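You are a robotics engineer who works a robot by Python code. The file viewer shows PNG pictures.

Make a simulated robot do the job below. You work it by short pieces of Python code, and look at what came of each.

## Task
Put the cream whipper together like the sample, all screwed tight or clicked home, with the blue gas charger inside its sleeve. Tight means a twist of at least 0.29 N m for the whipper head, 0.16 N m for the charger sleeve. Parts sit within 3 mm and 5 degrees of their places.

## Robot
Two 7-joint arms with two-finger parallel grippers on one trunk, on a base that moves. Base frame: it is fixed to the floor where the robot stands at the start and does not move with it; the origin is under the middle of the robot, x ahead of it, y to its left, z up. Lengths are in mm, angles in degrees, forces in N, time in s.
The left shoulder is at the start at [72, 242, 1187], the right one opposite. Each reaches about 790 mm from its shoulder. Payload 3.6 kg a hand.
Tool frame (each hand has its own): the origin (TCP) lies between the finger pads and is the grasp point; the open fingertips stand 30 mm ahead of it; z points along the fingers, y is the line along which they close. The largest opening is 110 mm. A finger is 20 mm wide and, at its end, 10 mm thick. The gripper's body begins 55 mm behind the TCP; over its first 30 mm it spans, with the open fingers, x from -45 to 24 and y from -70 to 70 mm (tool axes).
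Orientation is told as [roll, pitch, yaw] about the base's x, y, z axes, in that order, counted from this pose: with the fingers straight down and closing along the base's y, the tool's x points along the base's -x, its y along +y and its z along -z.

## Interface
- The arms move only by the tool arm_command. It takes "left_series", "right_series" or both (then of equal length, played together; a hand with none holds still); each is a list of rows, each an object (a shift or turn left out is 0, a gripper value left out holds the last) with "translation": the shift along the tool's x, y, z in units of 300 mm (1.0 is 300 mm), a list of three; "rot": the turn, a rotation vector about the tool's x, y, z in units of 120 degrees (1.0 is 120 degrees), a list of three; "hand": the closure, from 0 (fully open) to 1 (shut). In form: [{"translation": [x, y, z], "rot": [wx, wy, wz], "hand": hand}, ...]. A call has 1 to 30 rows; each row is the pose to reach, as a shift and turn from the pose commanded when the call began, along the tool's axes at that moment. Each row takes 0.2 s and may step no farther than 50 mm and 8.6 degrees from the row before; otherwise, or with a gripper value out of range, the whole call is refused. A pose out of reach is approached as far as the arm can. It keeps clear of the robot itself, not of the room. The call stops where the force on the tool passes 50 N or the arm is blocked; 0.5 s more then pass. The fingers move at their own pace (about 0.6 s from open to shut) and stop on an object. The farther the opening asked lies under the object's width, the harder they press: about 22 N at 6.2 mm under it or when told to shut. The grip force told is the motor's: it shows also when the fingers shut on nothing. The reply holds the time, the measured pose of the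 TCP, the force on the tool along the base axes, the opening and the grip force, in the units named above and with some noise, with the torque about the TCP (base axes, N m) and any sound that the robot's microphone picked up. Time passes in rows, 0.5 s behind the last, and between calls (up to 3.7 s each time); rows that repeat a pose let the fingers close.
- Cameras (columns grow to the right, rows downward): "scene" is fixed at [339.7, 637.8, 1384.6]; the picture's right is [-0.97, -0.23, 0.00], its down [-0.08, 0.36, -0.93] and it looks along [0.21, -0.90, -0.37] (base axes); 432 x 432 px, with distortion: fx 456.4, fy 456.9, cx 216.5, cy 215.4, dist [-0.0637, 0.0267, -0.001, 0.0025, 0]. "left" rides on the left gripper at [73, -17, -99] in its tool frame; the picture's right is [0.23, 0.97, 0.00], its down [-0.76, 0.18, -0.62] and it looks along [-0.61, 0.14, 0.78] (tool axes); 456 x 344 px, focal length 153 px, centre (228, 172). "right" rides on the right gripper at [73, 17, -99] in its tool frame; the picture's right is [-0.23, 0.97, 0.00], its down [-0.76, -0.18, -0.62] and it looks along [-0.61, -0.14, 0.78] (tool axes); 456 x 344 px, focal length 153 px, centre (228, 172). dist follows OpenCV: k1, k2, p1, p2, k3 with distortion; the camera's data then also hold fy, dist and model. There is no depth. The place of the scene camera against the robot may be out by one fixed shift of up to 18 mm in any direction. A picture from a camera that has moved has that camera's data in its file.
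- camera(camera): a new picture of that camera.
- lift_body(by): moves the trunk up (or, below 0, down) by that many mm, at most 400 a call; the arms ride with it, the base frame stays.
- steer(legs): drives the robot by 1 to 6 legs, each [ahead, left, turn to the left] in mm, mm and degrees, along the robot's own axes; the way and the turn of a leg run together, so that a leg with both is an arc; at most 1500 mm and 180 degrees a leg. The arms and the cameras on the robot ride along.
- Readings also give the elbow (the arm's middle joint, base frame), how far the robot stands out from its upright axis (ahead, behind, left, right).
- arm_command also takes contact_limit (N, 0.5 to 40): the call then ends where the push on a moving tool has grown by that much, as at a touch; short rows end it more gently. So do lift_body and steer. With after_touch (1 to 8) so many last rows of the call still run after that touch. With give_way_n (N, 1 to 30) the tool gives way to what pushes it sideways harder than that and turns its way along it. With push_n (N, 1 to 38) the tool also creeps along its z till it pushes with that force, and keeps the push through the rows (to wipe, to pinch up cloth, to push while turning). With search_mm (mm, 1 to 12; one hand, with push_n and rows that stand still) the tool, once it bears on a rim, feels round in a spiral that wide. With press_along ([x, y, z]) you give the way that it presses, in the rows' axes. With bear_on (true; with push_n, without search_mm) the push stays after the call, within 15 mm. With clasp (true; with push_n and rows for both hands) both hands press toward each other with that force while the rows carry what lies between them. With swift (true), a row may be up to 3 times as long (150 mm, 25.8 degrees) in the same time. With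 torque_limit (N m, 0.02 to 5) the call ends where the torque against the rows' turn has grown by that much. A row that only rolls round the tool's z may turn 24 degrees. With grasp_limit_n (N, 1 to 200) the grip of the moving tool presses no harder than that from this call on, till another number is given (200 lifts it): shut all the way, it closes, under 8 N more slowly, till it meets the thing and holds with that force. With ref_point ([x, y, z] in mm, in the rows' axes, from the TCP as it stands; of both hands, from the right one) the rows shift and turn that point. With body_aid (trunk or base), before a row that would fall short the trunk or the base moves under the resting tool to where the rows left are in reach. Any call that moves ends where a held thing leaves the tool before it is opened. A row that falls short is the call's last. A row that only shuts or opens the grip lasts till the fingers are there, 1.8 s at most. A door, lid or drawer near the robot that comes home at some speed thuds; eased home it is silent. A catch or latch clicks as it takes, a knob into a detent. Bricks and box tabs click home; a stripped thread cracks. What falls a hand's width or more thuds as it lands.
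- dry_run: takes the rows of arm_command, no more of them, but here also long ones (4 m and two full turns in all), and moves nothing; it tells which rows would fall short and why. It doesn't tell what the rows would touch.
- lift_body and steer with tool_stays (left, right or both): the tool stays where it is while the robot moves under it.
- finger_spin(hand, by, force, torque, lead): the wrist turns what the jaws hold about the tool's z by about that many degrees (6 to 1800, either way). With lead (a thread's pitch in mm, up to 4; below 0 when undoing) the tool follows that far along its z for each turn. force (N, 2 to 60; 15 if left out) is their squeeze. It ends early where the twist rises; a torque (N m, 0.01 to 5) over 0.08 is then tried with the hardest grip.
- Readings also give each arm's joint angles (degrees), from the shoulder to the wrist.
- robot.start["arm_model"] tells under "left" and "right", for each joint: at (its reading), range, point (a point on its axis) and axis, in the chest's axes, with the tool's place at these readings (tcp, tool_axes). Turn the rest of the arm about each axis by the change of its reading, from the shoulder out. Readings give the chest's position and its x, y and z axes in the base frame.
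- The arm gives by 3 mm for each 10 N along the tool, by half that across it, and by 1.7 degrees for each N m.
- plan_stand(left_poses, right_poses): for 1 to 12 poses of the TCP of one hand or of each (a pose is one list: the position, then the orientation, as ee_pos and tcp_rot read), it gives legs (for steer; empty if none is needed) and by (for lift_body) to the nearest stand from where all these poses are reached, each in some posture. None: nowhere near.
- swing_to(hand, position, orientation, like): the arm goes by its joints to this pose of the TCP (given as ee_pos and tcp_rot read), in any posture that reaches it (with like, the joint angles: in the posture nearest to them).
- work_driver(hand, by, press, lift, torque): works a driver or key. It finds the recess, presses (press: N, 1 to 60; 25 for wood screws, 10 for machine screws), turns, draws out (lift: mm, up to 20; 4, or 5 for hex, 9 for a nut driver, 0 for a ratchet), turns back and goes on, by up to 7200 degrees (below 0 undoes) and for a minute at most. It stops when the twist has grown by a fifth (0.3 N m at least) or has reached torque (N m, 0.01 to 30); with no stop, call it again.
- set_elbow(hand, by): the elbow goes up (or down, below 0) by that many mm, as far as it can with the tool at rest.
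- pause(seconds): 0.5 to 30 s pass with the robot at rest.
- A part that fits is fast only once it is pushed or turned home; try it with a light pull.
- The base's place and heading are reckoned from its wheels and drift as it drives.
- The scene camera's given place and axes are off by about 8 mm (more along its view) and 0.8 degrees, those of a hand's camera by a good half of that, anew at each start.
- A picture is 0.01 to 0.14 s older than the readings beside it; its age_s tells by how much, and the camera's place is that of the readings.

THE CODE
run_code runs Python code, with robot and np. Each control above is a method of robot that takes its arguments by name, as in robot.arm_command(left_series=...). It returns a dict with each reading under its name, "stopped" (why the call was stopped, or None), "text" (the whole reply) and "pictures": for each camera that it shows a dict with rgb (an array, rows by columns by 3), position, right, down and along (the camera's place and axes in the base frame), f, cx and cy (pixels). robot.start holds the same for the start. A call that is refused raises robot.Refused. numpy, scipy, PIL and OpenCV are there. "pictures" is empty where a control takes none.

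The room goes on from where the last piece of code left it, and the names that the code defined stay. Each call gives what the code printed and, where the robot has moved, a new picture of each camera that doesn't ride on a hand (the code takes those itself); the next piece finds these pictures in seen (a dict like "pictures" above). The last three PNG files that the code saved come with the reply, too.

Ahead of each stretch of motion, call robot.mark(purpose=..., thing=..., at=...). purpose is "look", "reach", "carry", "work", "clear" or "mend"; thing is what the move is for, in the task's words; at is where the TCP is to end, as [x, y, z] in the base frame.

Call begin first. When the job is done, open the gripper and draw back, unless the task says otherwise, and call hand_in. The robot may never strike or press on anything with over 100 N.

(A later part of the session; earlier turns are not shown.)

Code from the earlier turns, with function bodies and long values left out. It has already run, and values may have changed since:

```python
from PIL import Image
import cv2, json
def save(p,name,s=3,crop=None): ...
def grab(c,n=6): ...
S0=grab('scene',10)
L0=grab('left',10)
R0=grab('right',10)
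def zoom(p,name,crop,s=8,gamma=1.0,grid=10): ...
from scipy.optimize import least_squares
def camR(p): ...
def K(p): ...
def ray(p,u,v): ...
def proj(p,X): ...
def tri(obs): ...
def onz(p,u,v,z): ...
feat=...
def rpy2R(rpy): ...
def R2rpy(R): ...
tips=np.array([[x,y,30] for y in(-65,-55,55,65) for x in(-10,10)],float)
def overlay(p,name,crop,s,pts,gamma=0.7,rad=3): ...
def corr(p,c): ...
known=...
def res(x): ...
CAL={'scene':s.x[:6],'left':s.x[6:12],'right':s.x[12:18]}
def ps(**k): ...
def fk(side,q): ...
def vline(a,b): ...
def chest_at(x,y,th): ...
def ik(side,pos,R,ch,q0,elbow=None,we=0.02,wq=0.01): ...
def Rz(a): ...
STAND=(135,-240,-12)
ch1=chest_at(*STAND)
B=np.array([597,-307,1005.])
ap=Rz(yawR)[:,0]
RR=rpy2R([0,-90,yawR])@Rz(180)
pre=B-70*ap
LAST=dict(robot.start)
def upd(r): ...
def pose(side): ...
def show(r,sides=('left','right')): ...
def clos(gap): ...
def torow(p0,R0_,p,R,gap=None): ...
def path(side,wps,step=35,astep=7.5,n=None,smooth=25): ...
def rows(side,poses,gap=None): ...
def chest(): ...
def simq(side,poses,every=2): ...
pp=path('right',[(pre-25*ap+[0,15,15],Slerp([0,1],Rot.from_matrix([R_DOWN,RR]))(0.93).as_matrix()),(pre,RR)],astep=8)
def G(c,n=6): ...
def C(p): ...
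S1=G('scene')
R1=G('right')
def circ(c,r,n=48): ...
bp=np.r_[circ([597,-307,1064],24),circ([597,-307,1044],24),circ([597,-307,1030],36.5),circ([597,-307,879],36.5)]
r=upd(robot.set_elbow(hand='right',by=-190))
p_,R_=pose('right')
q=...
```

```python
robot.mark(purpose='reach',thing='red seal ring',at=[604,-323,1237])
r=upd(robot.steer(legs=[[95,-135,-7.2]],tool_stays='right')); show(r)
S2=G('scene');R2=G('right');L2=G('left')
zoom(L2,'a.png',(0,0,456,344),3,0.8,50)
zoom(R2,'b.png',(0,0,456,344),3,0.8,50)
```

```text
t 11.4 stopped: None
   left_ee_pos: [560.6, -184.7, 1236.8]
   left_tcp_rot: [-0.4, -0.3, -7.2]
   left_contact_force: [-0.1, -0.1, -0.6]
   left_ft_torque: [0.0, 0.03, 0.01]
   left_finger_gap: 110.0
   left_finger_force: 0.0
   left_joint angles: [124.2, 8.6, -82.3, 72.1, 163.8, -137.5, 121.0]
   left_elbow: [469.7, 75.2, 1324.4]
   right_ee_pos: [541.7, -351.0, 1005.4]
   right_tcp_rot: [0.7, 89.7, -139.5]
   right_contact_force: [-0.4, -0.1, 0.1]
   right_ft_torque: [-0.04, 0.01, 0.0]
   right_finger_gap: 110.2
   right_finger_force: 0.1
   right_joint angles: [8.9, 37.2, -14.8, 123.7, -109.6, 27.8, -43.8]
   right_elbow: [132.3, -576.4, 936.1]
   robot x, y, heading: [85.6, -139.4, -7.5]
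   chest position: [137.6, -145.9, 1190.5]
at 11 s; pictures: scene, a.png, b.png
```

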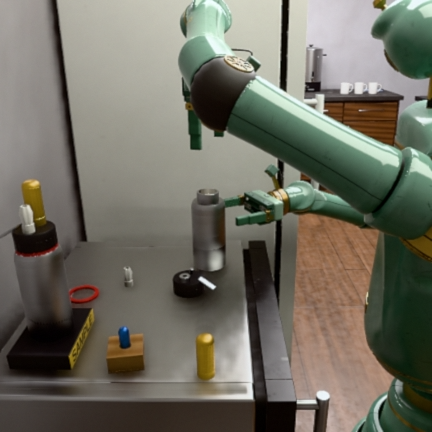

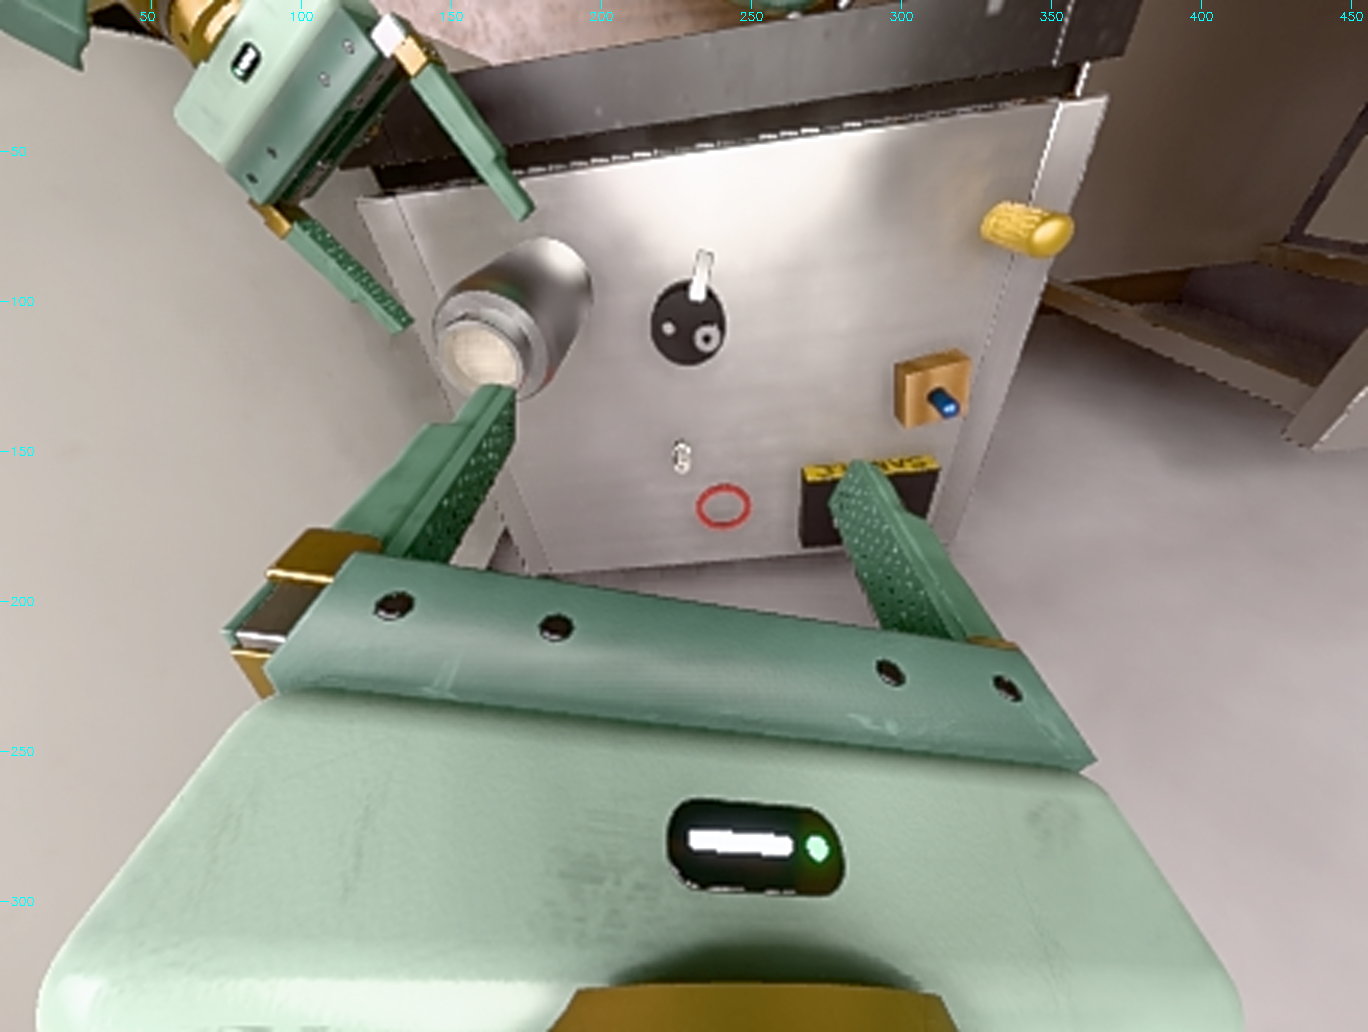

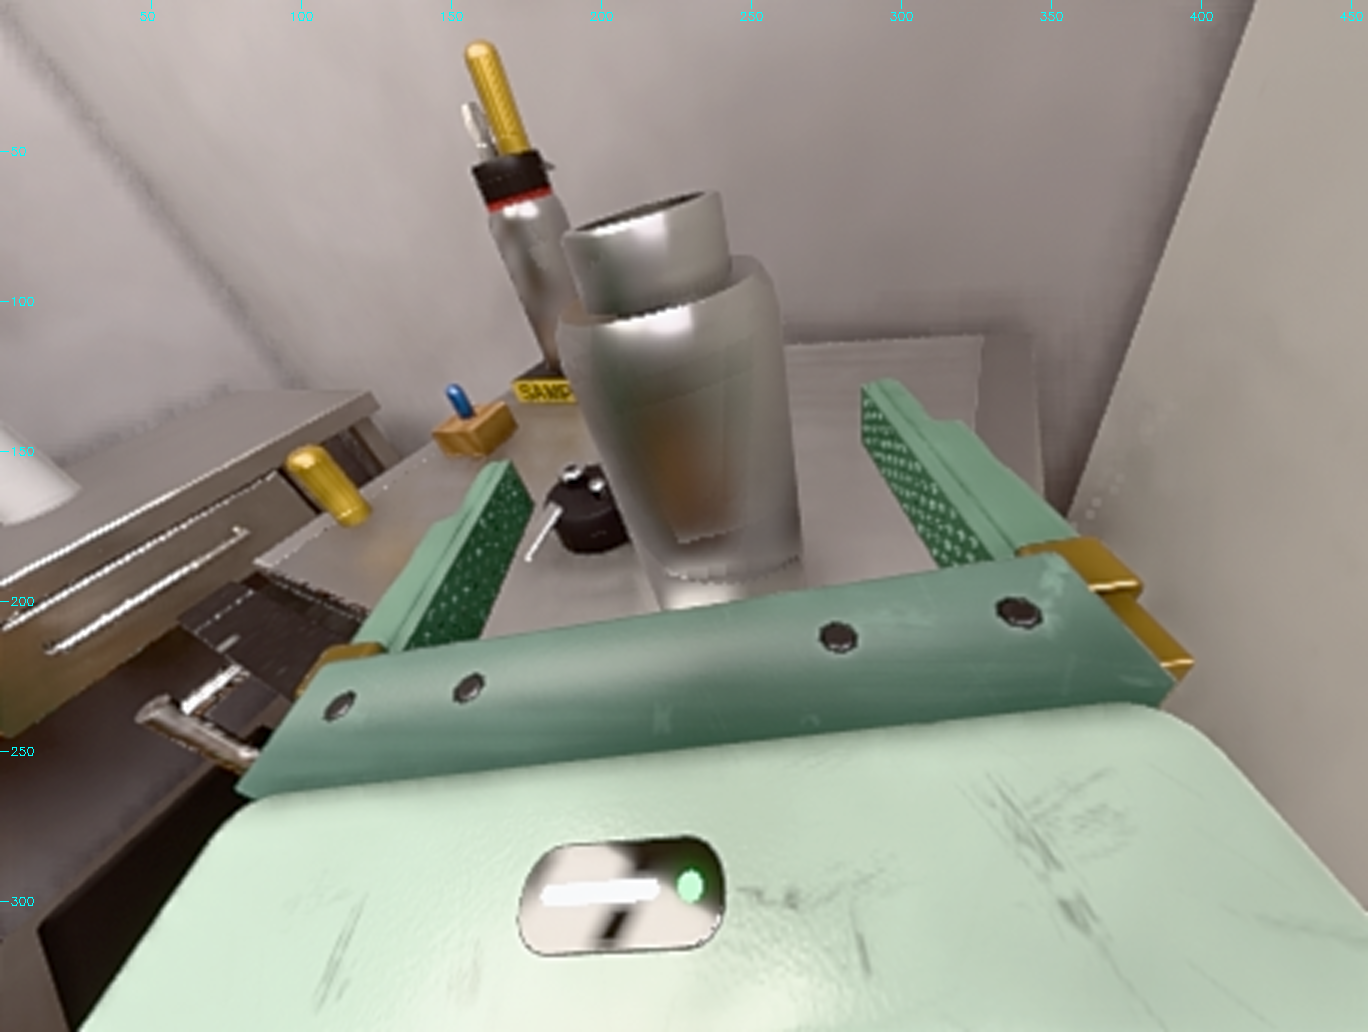

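```python
r=upd(robot.steer(legs=[[65,-90,-4.5]],tool_stays='right')); show(r)
S3=G('scene');R3=G('right');L3=G('left')
zoom(L3,'a.png',(0,0,456,344),3,0.8,50)
zoom(R3,'b.png',(0,0,456,344),3,0.8,50)
```

```text
t 14.3 stopped: None
   left_ee_pos: [604.9, -319.8, 1237.7]
   left_tcp_rot: [-0.3, -0.3, -11.8]
   left_contact_force: [-0.7, 0.8, 0.3]
   left_ft_torque: [0.02, 0.01, 0.02]
   left_finger_gap: 110.0
   left_finger_force: 0.1
   left_joint angles: [124.2, 8.6, -82.3, 72.0, 163.8, -137.5, 121.0]
   left_elbow: [532.6, -55.6, 1326.4]
   right_ee_pos: [540.8, -351.2, 1005.2]
   right_tcp_rot: [-2.7, 89.8, -143.1]
   right_contact_force: [0.5, 0.1, 0.0]
   right_ft_torque: [0.02, -0.02, -0.03]
   right_finger_gap: 110.2
   right_finger_force: 0.1
   right_joint angles: [6.2, 18.3, -26.6, 131.4, -145.3, 38.2, -32.9]
   right_elbow: [152.0, -576.7, 886.3]
   robot x, y, heading: [135.3, -238.8, -11.9]
   chest position: [187.2, -249.4, 1190.9]
at 14 s; pictures: scene, a.png, b.png
```

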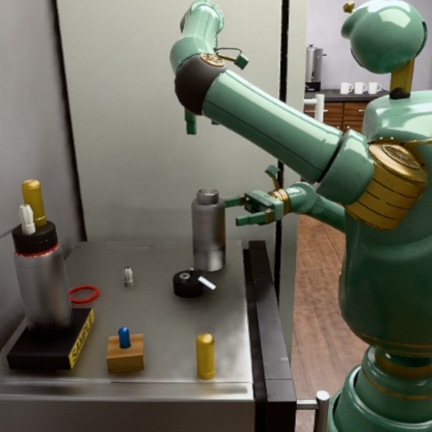

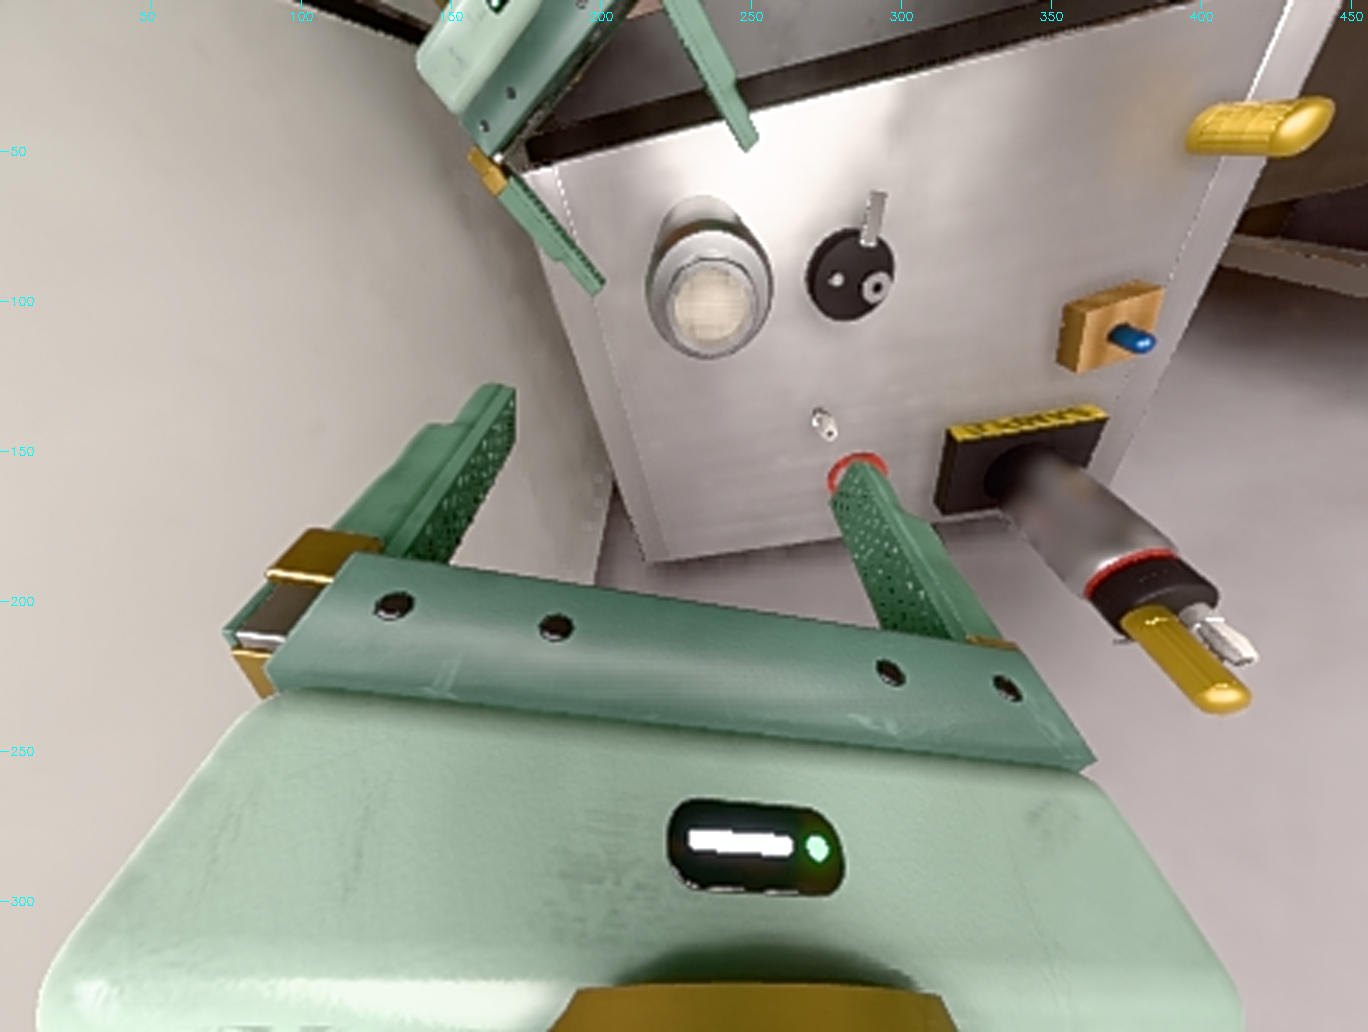

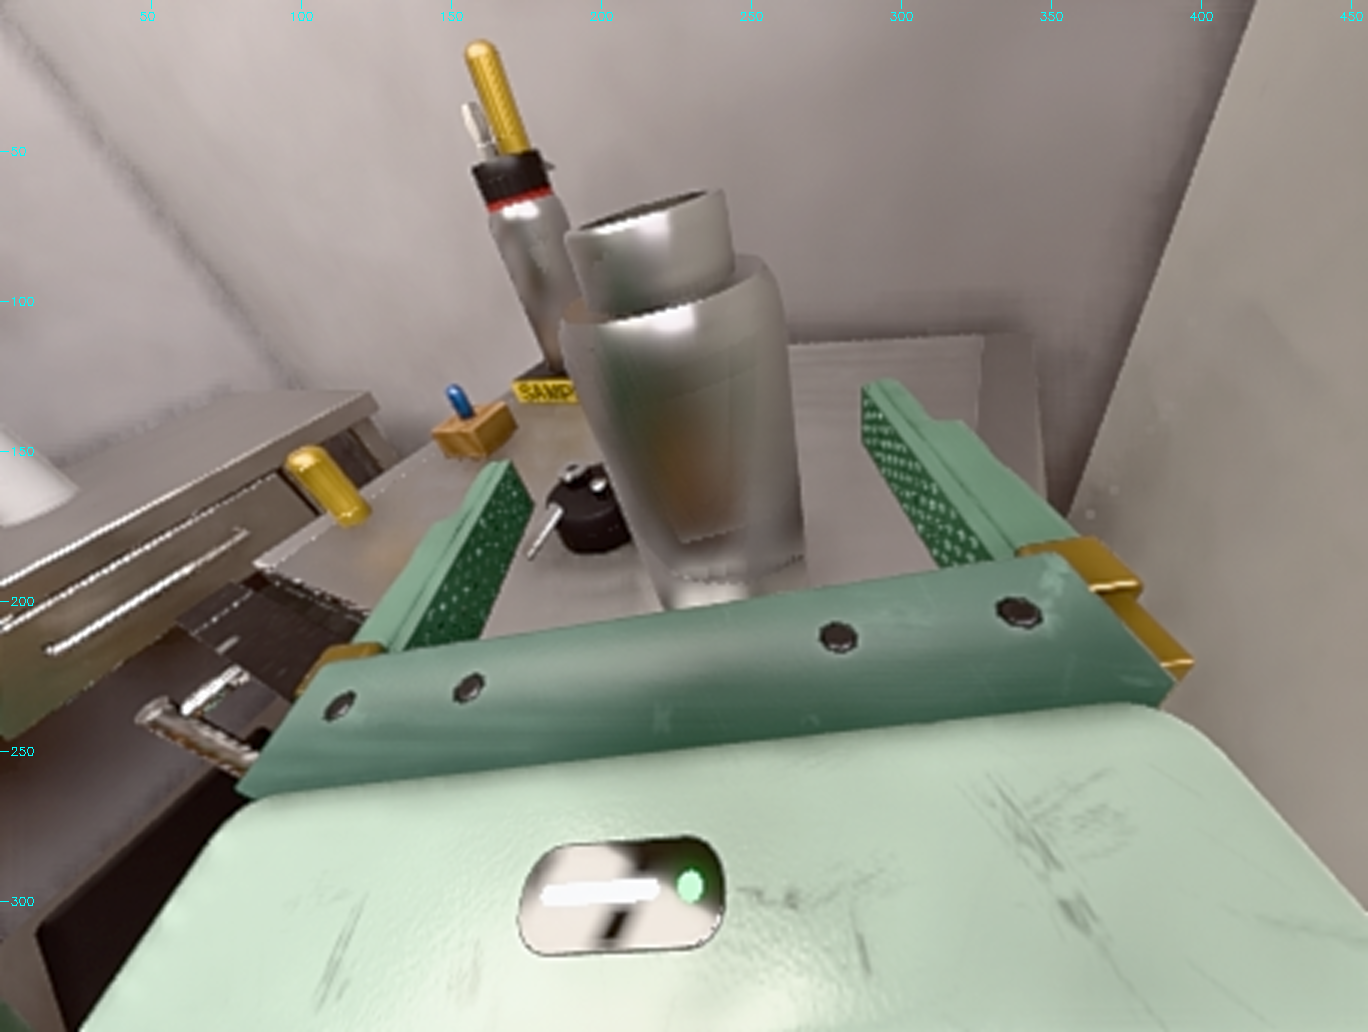

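```python
zoom(L3,'a.png',(190,40,310,170),9,0.8)
zoom(L2,'b.png',(125,60,260,185),9,0.8)
zoom(R3,'c.png',(140,55,280,190),8,0.8)
```

```text
at 14 s; pictures: a.png, b.png, c.png
```

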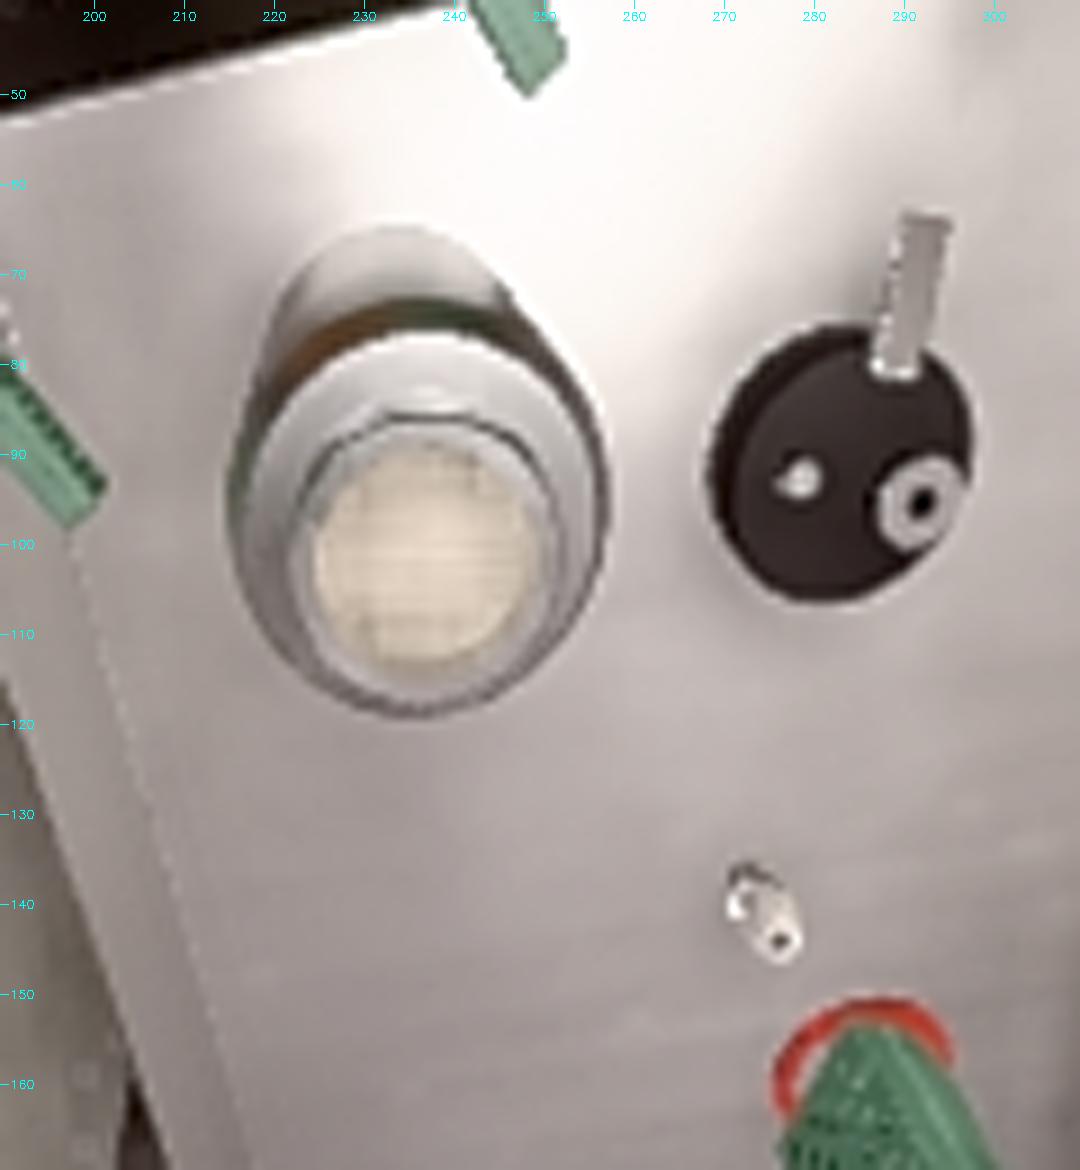

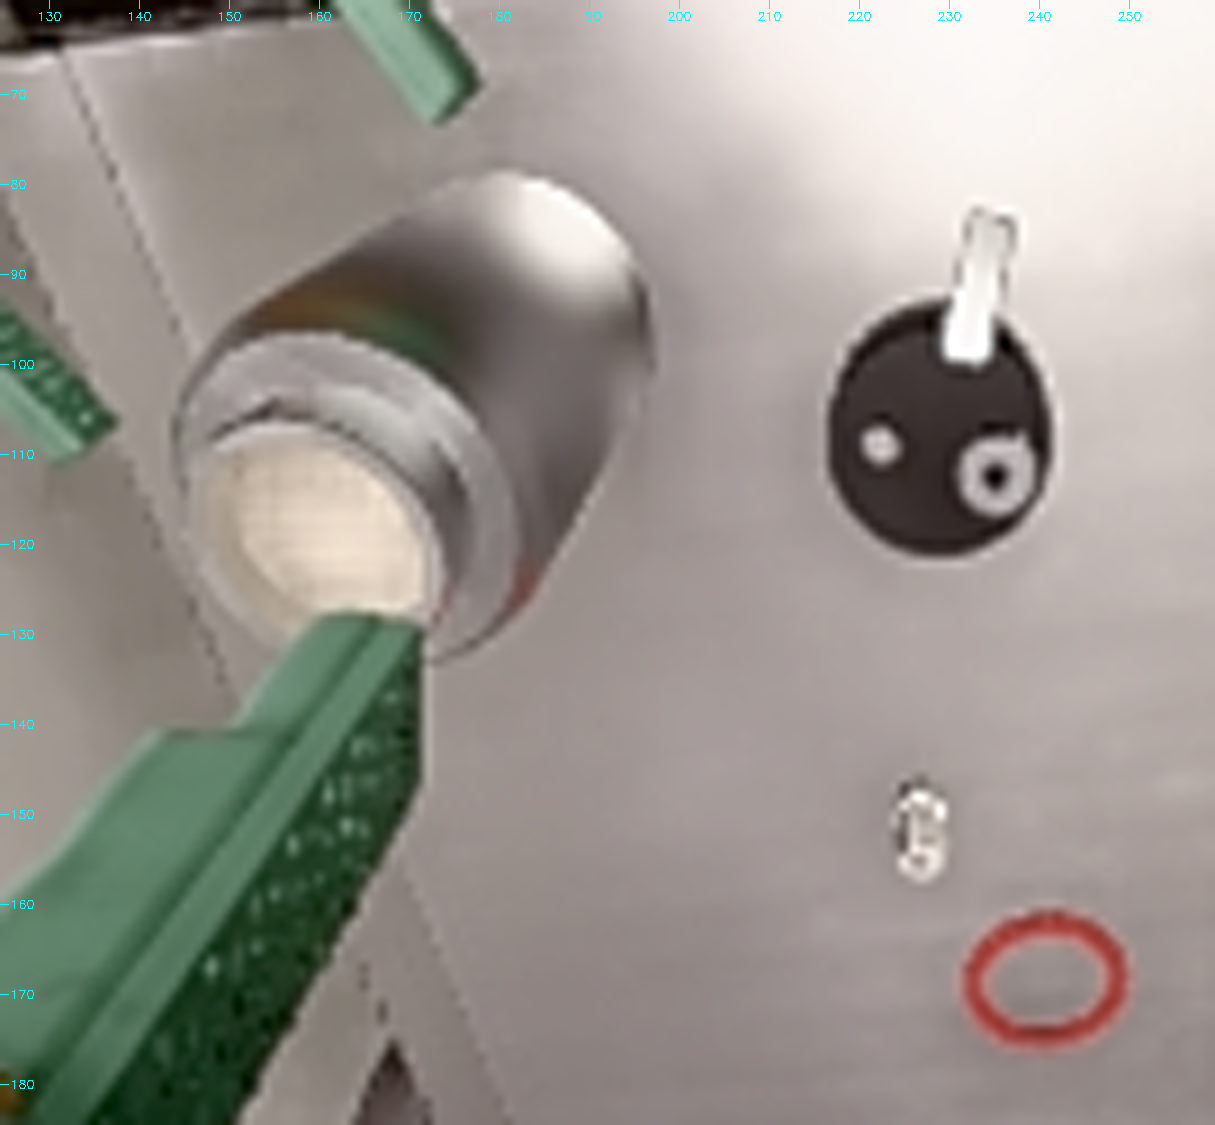

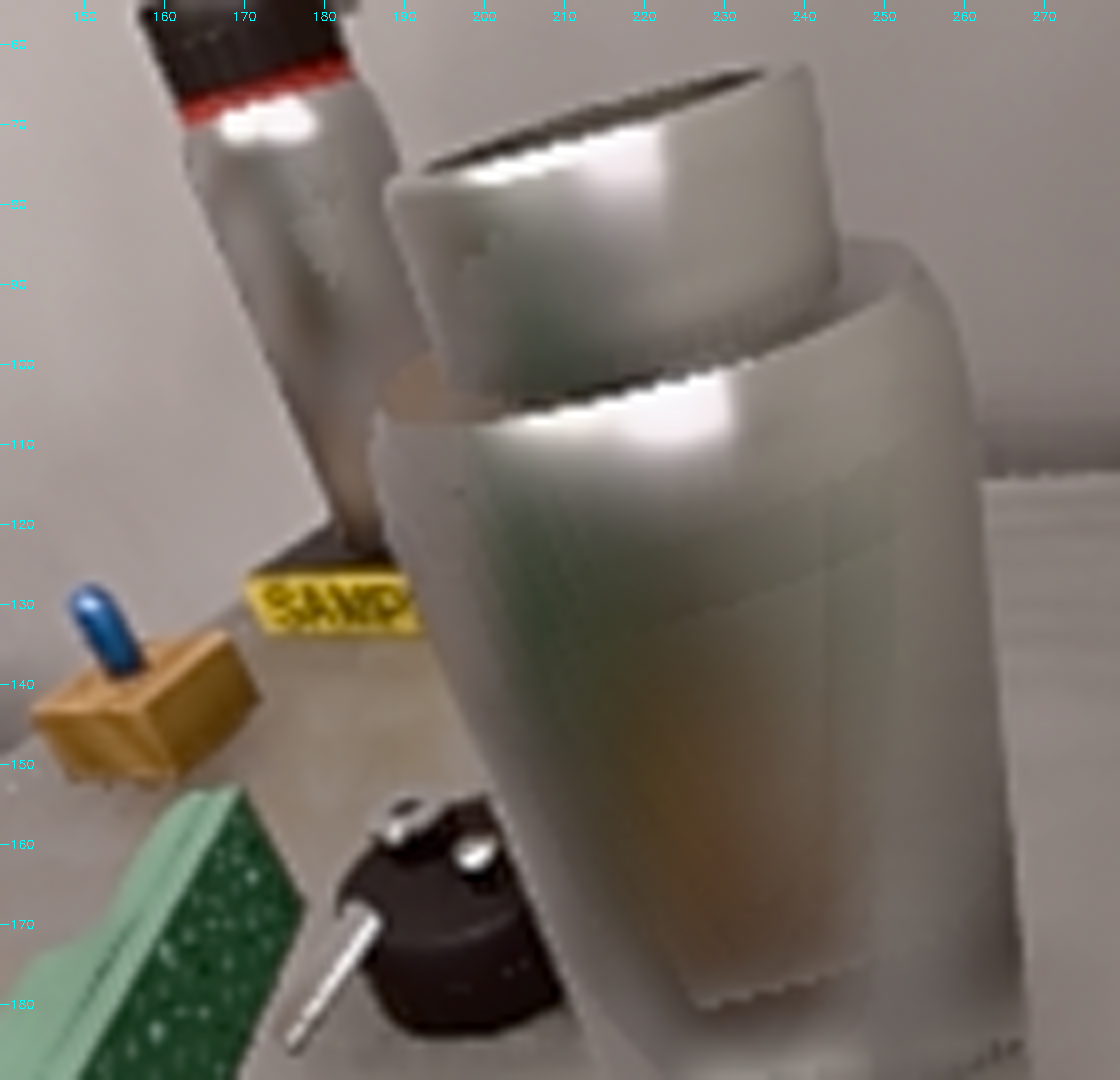

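```python
for p,e in [(L0,0),(R0,0),(R1,0),(L2,2),(R2,2),(L3,3),(R3,3),(S0,3)]: p['ep']=e
F={k:list(v) for k,v in feat.items() if k not in('mouth','handle','door_r_f','door_l_f','tr')}
F['socket']+=[(L2,235.2,112.4),(L3,292,95.4),(R3,190.6,155.6)]
F['pin']+=[(L2,222.3,108.9),(L3,278.6,92.8),(R3,199.2,160.0)]
F['lever_tip']+=[(L2,234.7,83),(L3,292.7,63.5),(R3,176,185.3)]
F['lever_root']+=[(L2,231.8,99.6),(L3,289,81.5),(R3,185.3,168.2)]
F['ring']+=[(L2,240.7,168.5)]
F['nozzle_top']=[(S0,126.7,267.2),(L2,226.8,155),(L3,276.2,144.1)]
F['mouth']=[(S0,207.3,191.7),(L3,237,101.9),(R3,213.6,69.6)]
F['charger_top']+=[(R3,150.8,130.3),(L2,316.3,135.6),(L3,380.6,113.6)]
F['sleeve_top']+=[(R3,101.5,152),(L2,350,77),(L3,434,40.5)]
F['blk1']+=[(R3,156.7,142.8)];F['blk2']+=[(R3,143.2,143.2)];F['blk4']+=[(R3,167.6,133)]
F['tl']+=[(L2,118.6,66),(L3,174,57.6)]
F['samp_sl']=[(S0,30.3,183.5),(R3,160,17),(L3,408.5,231.5)]
F['samp_noz']=[(S0,24.5,205.5),(R3,155.3,34),(L3,415,218.5)]
p_,R_=pose('right'); PR3=tips@R_.T+p_
KN=[(p,X,u,v,0) for p,X,u,v in known]+[(L3,PR3[3],248.2,50.6,3),(L3,PR3[5],200.3,95.0,3)]
print(proj(C(L3),PR3))
def epx(X,e): 
    c=np.array([600,-200,0.]); return (np.array(X)-c)@Rz(e[2]).T+c+[e[0],e[1],e[3]]
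def epcam(p,e):
    q=dict(p); q['position']=epx(p['position'],e)
    for k in('right','down','along'): q[k]=Rz(e[2])@p[k]
    return q
def BA(F,KN,verbose=True):
    names=list(F); pics_={id(o[0]):o[0] for k in F for o in F[k]}; pics_.update({id(o[0]):o[0] for o in KN})
    def cams(x):
        Cc={'scene':x[:6],'left':x[6:12],'right':x[12:18]}; E={0:x[18:22],2:x[22:26],3:np.zeros(4)}
        return {i:epcam(corr(p,Cc[p['name']]),E[p.get('ep',3)]) for i,p in pics_.items()},E
    def res(x):
        cm,E=cams(x); P=x[26:].reshape(-1,3); out=[]
        for i,k in enumerate(names):
            for p,u,v in F[k]: out+=list((proj(cm[id(p)],P[i])[0]-[u,v])/(0.8 if k in('sleeve_top','samp_sl','samp_noz','tl') else 0.35))
        for p,X,u,v,e in KN: out+=list((proj(cm[id(p)],epx(X,E[e]))[0]-[u,v])/0.7)
        out+=list(x[:3]/12)+list(x[3:6]/0.6)+list(x[6:9]/3)+list(x[9:12]/.4)+list(x[12:15]/3)+list(x[15:18]/.4)+list(x[18:22]/[3,3,.4,.7])+list(x[22:26]/[2,2,.25,.7])
        return np.array(out)
    x0=np.r_[CAL['scene'],CAL['left'],CAL['right'],np.zeros(8),np.concatenate([tri([(C(p),u,v) for p,u,v in F[k]])[0] for k in names])]
    s=least_squares(res,x0,loss='soft_l1'); x=s.x; cm,E=cams(x); P=dict(zip(names,x[26:].reshape(-1,3)))
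    if verbose:
        print(x[:18].reshape(3,6),x[18:26])
        for k in names: print(k,P[k],' '.join(str((proj(cm[id(p)],P[k])[0]-[u,v]).round(1)) for p,u,v in F[k]))
        print(' '.join(str((proj(cm[id(p)],epx(X,E[e]))[0]-[u,v]).round(1)) for p,X,u,v,e in KN))
    return {'scene':x[:6],'left':x[6:12],'right':x[12:18]},P
CAL,P=BA(F,KN)
```

```text
[[251.09  45.54]
 [252.5   45.39]
 [246.3   50.08]
 [247.39  50.21]
 [201.43  92.53]
 [200.02  94.86]
 [197.96  95.82]
 [196.38  98.29]]
[[ -4.61   0.76 -15.36   0.55  -0.56   0.55]
 [ -0.77   1.13  -4.45  -0.09   0.27  -0.04]
 [ -0.95   0.44   1.27   0.11   0.24  -0.07]] [ 0.12 -0.2   0.01 -0.19  0.98 -0.15  0.05 -0.19]
socket [ 612.82 -160.12  923.21] [0.2 0.1] [0.1 0.1] [0.1 0.2] [-0.  -0.1] [-0.  -0.2] [ 0.2 -0.2]
pin [ 607.79 -194.39  923.13] [-0.2 -0.3] [-0.1  0.2] [ 0.  -0.1] [ 0.2 -0.1] [ 0.2 -0.3] [0.2 0.2]
lever_tip [ 549.91 -169.3   896.01] [-0.2  0.2] [ 0.  -0.1] [-0.3 -0.2] [-0.1  0.1] [-0.6 -0.1] [-1.  -0.6]
lever_root [ 584.41 -173.08  915.88] [-0.   0.1] [ 0.  -0.1] [ 0.1 -0.6] [-0.2 -0.1] [ 0.1 -0.1] [ 0.2 -0.9]
sleeve_top [503.82  75.79 950.17] [0.9 1. ] [-0.5  0. ] [-0.   0.3] [-1.3 -0.5] [-0.1  0.4] [-0.1  0.3]
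charger_top [646.09  73.78 940.06] [0.2 0.1] [-0.1 -0.1] [ 0.2 -0.1] [ 0. -0.] [0.1 0.2]
ring [ 827.62 -107.48  882.05] [-0.1 -0.1] [-0.1 -0.2] [ 0.1 -0.1]
blk1 [628.94  36.76 911.44] [0.  0.1] [-0.2  0.2] [-0.1  0.1]
blk2 [608.13  89.99 910.76] [-0.1 -0.1] [-0.1  0.2] [ 0.1 -0.1] [-0.2  0.7]
blk3 [662.46 112.26 910.39] [0.1 0. ] [-0.   0.1]
blk4 [684.07  59.06 912.27] [ 0.1 -0.1] [0.4 0.1] [0.1 0.3]
tl [ 546.33 -453.08  886.95] [ 0.1 -0.1] [0.2 0.6] [0.9 0.3] [-1.3 -0.6]
nozzle_top [ 748.87 -168.54  923.28] [-0.  0.] [-0.1  0.2] [ 0.  -0.2]
mouth [ 596.59 -303.26 1064.78] [ 0.1 -0.1] [ 0.7 -0.2] [ 0.3 -0. ]
samp_sl [ 800.24   44.75 1177.83] [0.1 0.1] [-0.4  0.3] [-0.2  0.4]
samp_noz [ 792.53   77.48 1152.33] [ 0.3 -0. ] [0.8 0.4] [0.4 0.4]
[0.2 0.4] [ 0.4 -0.2] [-0.1  0.3] [-0.3 -0.2] [-0.2  1.1] [-0.8  0. ] [-0.3  0.9] [-0.1 -0.1] [-0.2 -0. ] [-0.5  0.2] [ 0.1 -0.5] [ 0.1 -0.1] [-0.9  0.1] [-0.3  0. ]
at 14 s; pictures: none, as the robot has not moved
```

```python
from scipy.ndimage import map_coordinates
def ortho(p,c,ax1,ax2,half=45,res=0.15,gamma=0.8,tick=10):
    n=int(2*half/res); g=(np.arange(n)-n/2+.5)*res; A,Bq=np.meshgrid(g,-g)
    X=np.array(c,float)+A[...,None]*np.array(ax1,float)+Bq[...,None]*np.array(ax2,float)
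    Xc=(X.reshape(-1,3)-p['position'])@camR(p); x=Xc[:,0]/Xc[:,2]; y=Xc[:,1]/Xc[:,2]
    if 'dist' in p:
        k1,k2,p1,p2,k3=p['dist']; r2=x*x+y*y; f=1+k1*r2+k2*r2*r2
        x,y=x*f+2*p1*x*y+p2*(r2+2*x*x),y*f+p1*(r2+2*y*y)+2*p2*x*y
    u=x*p['f']+p['cx']; v=y*p.get('fy',p['f'])+p['cy']
    im=cv2.remap(p['rgb'],u.reshape(n,n).astype(np.float32),v.reshape(n,n).astype(np.float32),cv2.INTER_CUBIC)
    im=np.ascontiguousarray(((im/255.)**gamma*255).astype(np.uint8))
    for a in range(-int(half//tick)*tick,int(half)+1,tick):
        for b in range(-int(half//tick)*tick,int(half)+1,tick):
            cv2.circle(im,(int(n/2+a/res),int(n/2-b/res)),3 if a==b==0 else 1,(0,255,255),-1)
    return im
def top(p,c,radii=(),half=45,res=0.2,gamma=0.8,tick=10):
    im=ortho(p,c,[1,0,0],[0,1,0],half,res,gamma,tick); n=im.shape[0]
    for r_ in radii:
        for a in np.linspace(0,2*np.pi,60,endpoint=False): cv2.circle(im,(int(round(n/2-.5+r_*np.cos(a)/res)),int(round(n/2-.5+r_*np.sin(a)/res))),1,(0,255,0),-1)
    return im
def side(p,c,boxes=(),half=45,res=0.2,gamma=0.8,tick=10):
    d=np.array(c,float)-p['position']; d[2]=0; d/=np.linalg.norm(d); a1=np.cross(d,[0,0,1])
    im=ortho(p,c,a1,[0,0,1],half,res,gamma,tick); n=im.shape[0]
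    cv2.putText(im,'right=%s'%a1[:2].round(2),(5,15),0,.45,(0,255,255),1)
    for r_,z0,z1 in boxes:
        cv2.rectangle(im,(int(n/2-r_/res),int(n/2-(z0-c[2])/res)),(int(n/2+r_/res),int(n/2-(z1-c[2])/res)),(0,255,0),1)
    return im
def sheet(ims,name,cols=3):
    h=max(i.shape[0] for i in ims); w=max(i.shape[1] for i in ims); nr=-(-len(ims)//cols)
    o=np.zeros((h*nr,w*cols,3),np.uint8)
    for k,i in enumerate(ims): o[k//cols*h:k//cols*h+i.shape[0],k%cols*w:k%cols*w+i.shape[1]]=i
    Image.fromarray(o).save(name)
H=np.array([605,-176,911.]); M=P['mouth']
sheet([top(C(L2),P['ring'],(24,31)),top(C(S3),P['ring'],(24,31)),side(C(S3),P['ring']),top(C(L2),H,(31,)),top(C(L3),H,(31,)),top(C(S3),H-[0,0,32],(31,))],'a.png')
bx=[(25,1043,1065),(38,1000,1030)]
sheet([top(C(L3),M,(21,25)),top(C(L2),M,(21,25)),top(C(L3),M-[0,0,22],(34,38)),side(C(R3),M-[0,0,20],bx),side(C(S3),M-[0,0,20],bx),top(C(S3),[M[0],M[1],879],(38,))],'b.png')
```

```text
at 14 s; pictures: a.png, b.png
```

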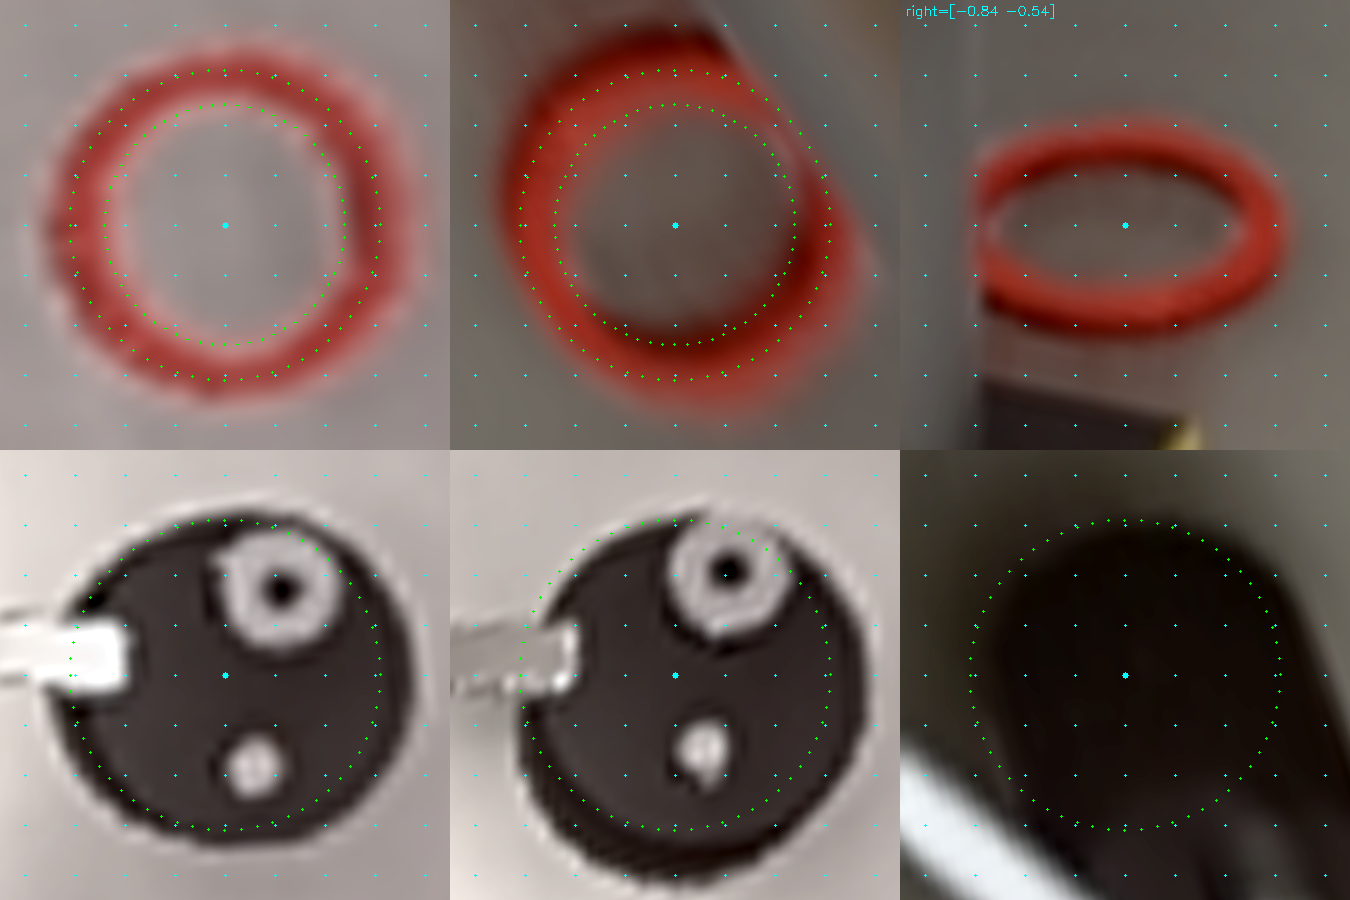

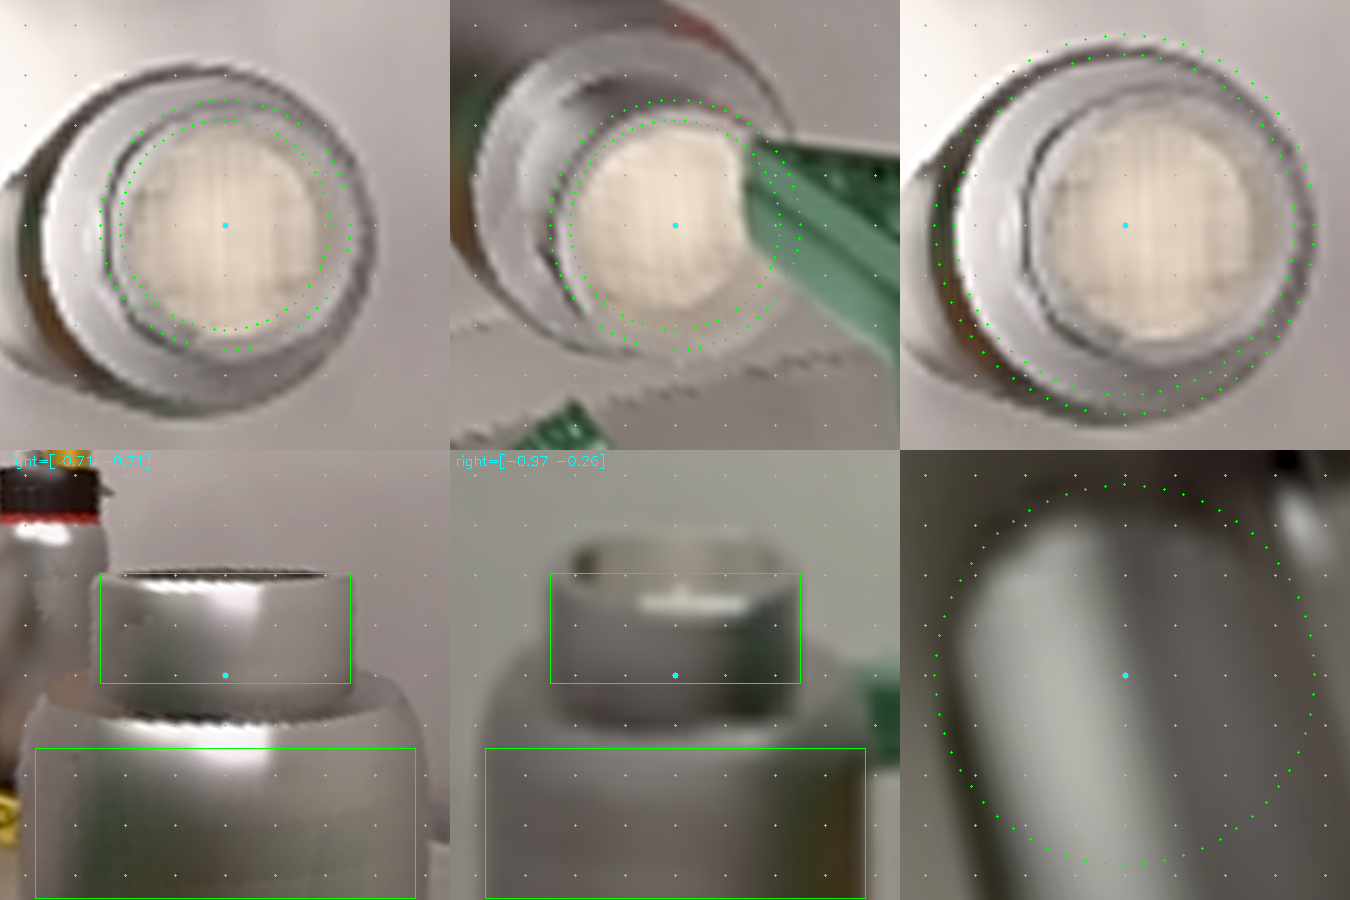

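```python
def Rd(yaw): return rpy2R([0,0,yaw])
BOT=np.array([596.3,-303.3,1005.])
RING=P['ring'].copy()
pl=path('left',[([770,-160,1080],Rd(-3)),([RING[0],RING[1],965],Rd(0))],step=40,smooth=50)
pr=path('right',[(BOT-8*ap,RR)],n=len(pl))
simq('left',pl); simq('right',pr,20)
print(robot.dry_run(left_series=rows('left',pl+[(np.array([RING[0],RING[1],911]),Rd(0))]),right_series=rows('right',pr+[pr[-1]]))['text'])
```

```text
[ 617.68 -307.43 1225.5 ] [ 122.09   10.83  -82.03   73.46  161.61 -137.29  120.08] 0.0 [ 539.49  -45.15 1317.75]
[ 664.14 -262.46 1181.12] [ 114.57   17.86  -80.54   75.64  153.59 -136.89  115.79] 0.0 [ 555.58   -9.67 1278.51]
[ 710.6  -217.49 1136.74] [ 107.05   22.93  -77.79   73.48  144.88 -136.51  109.03] 0.0 [ 562.93   16.35 1239.72]
[ 756.14 -173.54 1090.99] [  99.8    25.51  -73.8    67.02  134.58 -134.55   99.14] 0.0 [ 565.07   29.98 1204.04]
[ 793.47 -138.61 1033.16] [  92.73   25.52  -70.07   58.24  121.82 -127.8    86.02] 0.0 [ 564.82   30.63 1169.64]
[ 821.93 -112.67  976.36] [  88.24   23.02  -68.74   46.2   110.98 -117.91   71.76] 0.0 [ 564.27   17.78 1146.61]
[ 827.62 -107.48  965.  ] [  87.67   22.01  -68.63   42.67  108.98 -115.59   68.37] 0.0 [ 564.38   12.37 1143.44]
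[ 543.35 -348.99 1005.19] [   6.39   18.03  -26.65  131.06 -145.42   38.18  -32.87] 0.0 [ 155.01 -575.4   886.95]
[ 590.17 -308.44 1005.  ] [  14.19    9.31  -30.89  121.09 -149.98   39.24  -33.3 ] 0.0 [ 204.8  -536.35  882.29]
every row is in reach
at 14 s; pictures: scene
```

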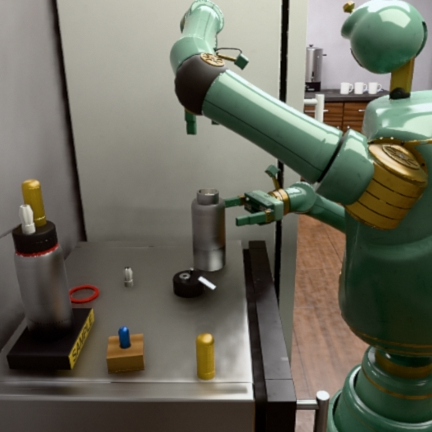

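```python
robot.mark(purpose='reach',thing='red seal ring',at=[827.6,-107.5,912])
n=len(pl)
r=upd(robot.arm_command(left_series=rows('left',pl,84),right_series=rows('right',pr,[110]*(n-3)+[96]*3))); show(r)
S4=G('scene');R4=G('right');L4=G('left')
zoom(L4,'a.png',(0,0,456,344),3,0.8,50)
zoom(R4,'b.png',(0,0,456,344),3,0.8,50)
bx=[(25.5,1042,1065),(39.5,1000,1030)]
sheet([top(C(L4),RING,(26.5,34)),side(C(R4),[BOT[0],BOT[1],1040],bx,half=50),side(C(S4),RING+[0,0,30],half=50)],'c.png')
```

```text
t 17.7 stopped: None
   left_ee_pos: [825.8, -107.6, 967.5]
   left_tcp_rot: [0.0, 0.0, -0.1]
   left_contact_force: [-0.1, -0.1, -0.7]
   left_ft_torque: [0.03, 0.01, -0.01]
   left_finger_gap: 83.9
   left_finger_force: 0.0
   left_joint angles: [87.2, 22.3, -66.9, 43.7, 108.6, -117.2, 69.4]
   left_elbow: [563.1, 14.0, 1141.3]
   right_ee_pos: [590.6, -307.0, 1003.7]
   right_tcp_rot: [-11.8, 89.9, -151.7]
   right_contact_force: [0.3, 0.1, 0.1]
   right_ft_torque: [0.02, -0.02, 0.0]
   right_finger_gap: 95.8
   right_finger_force: 0.0
   right_joint angles: [14.4, 9.0, -31.0, 120.8, -150.2, 39.6, -33.4]
   right_elbow: [204.5, -537.2, 883.7]
   left joints allow a turn about the tool's z of: [240.0, -100.0]
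   right joints allow a turn about the tool's z of: [40.0, -170.0]
   robot x, y, heading: [135.3, -238.7, -11.9]
   chest position: [187.3, -249.5, 1191.1]
at 18 s; pictures: scene, a.png, b.png, c.png
```

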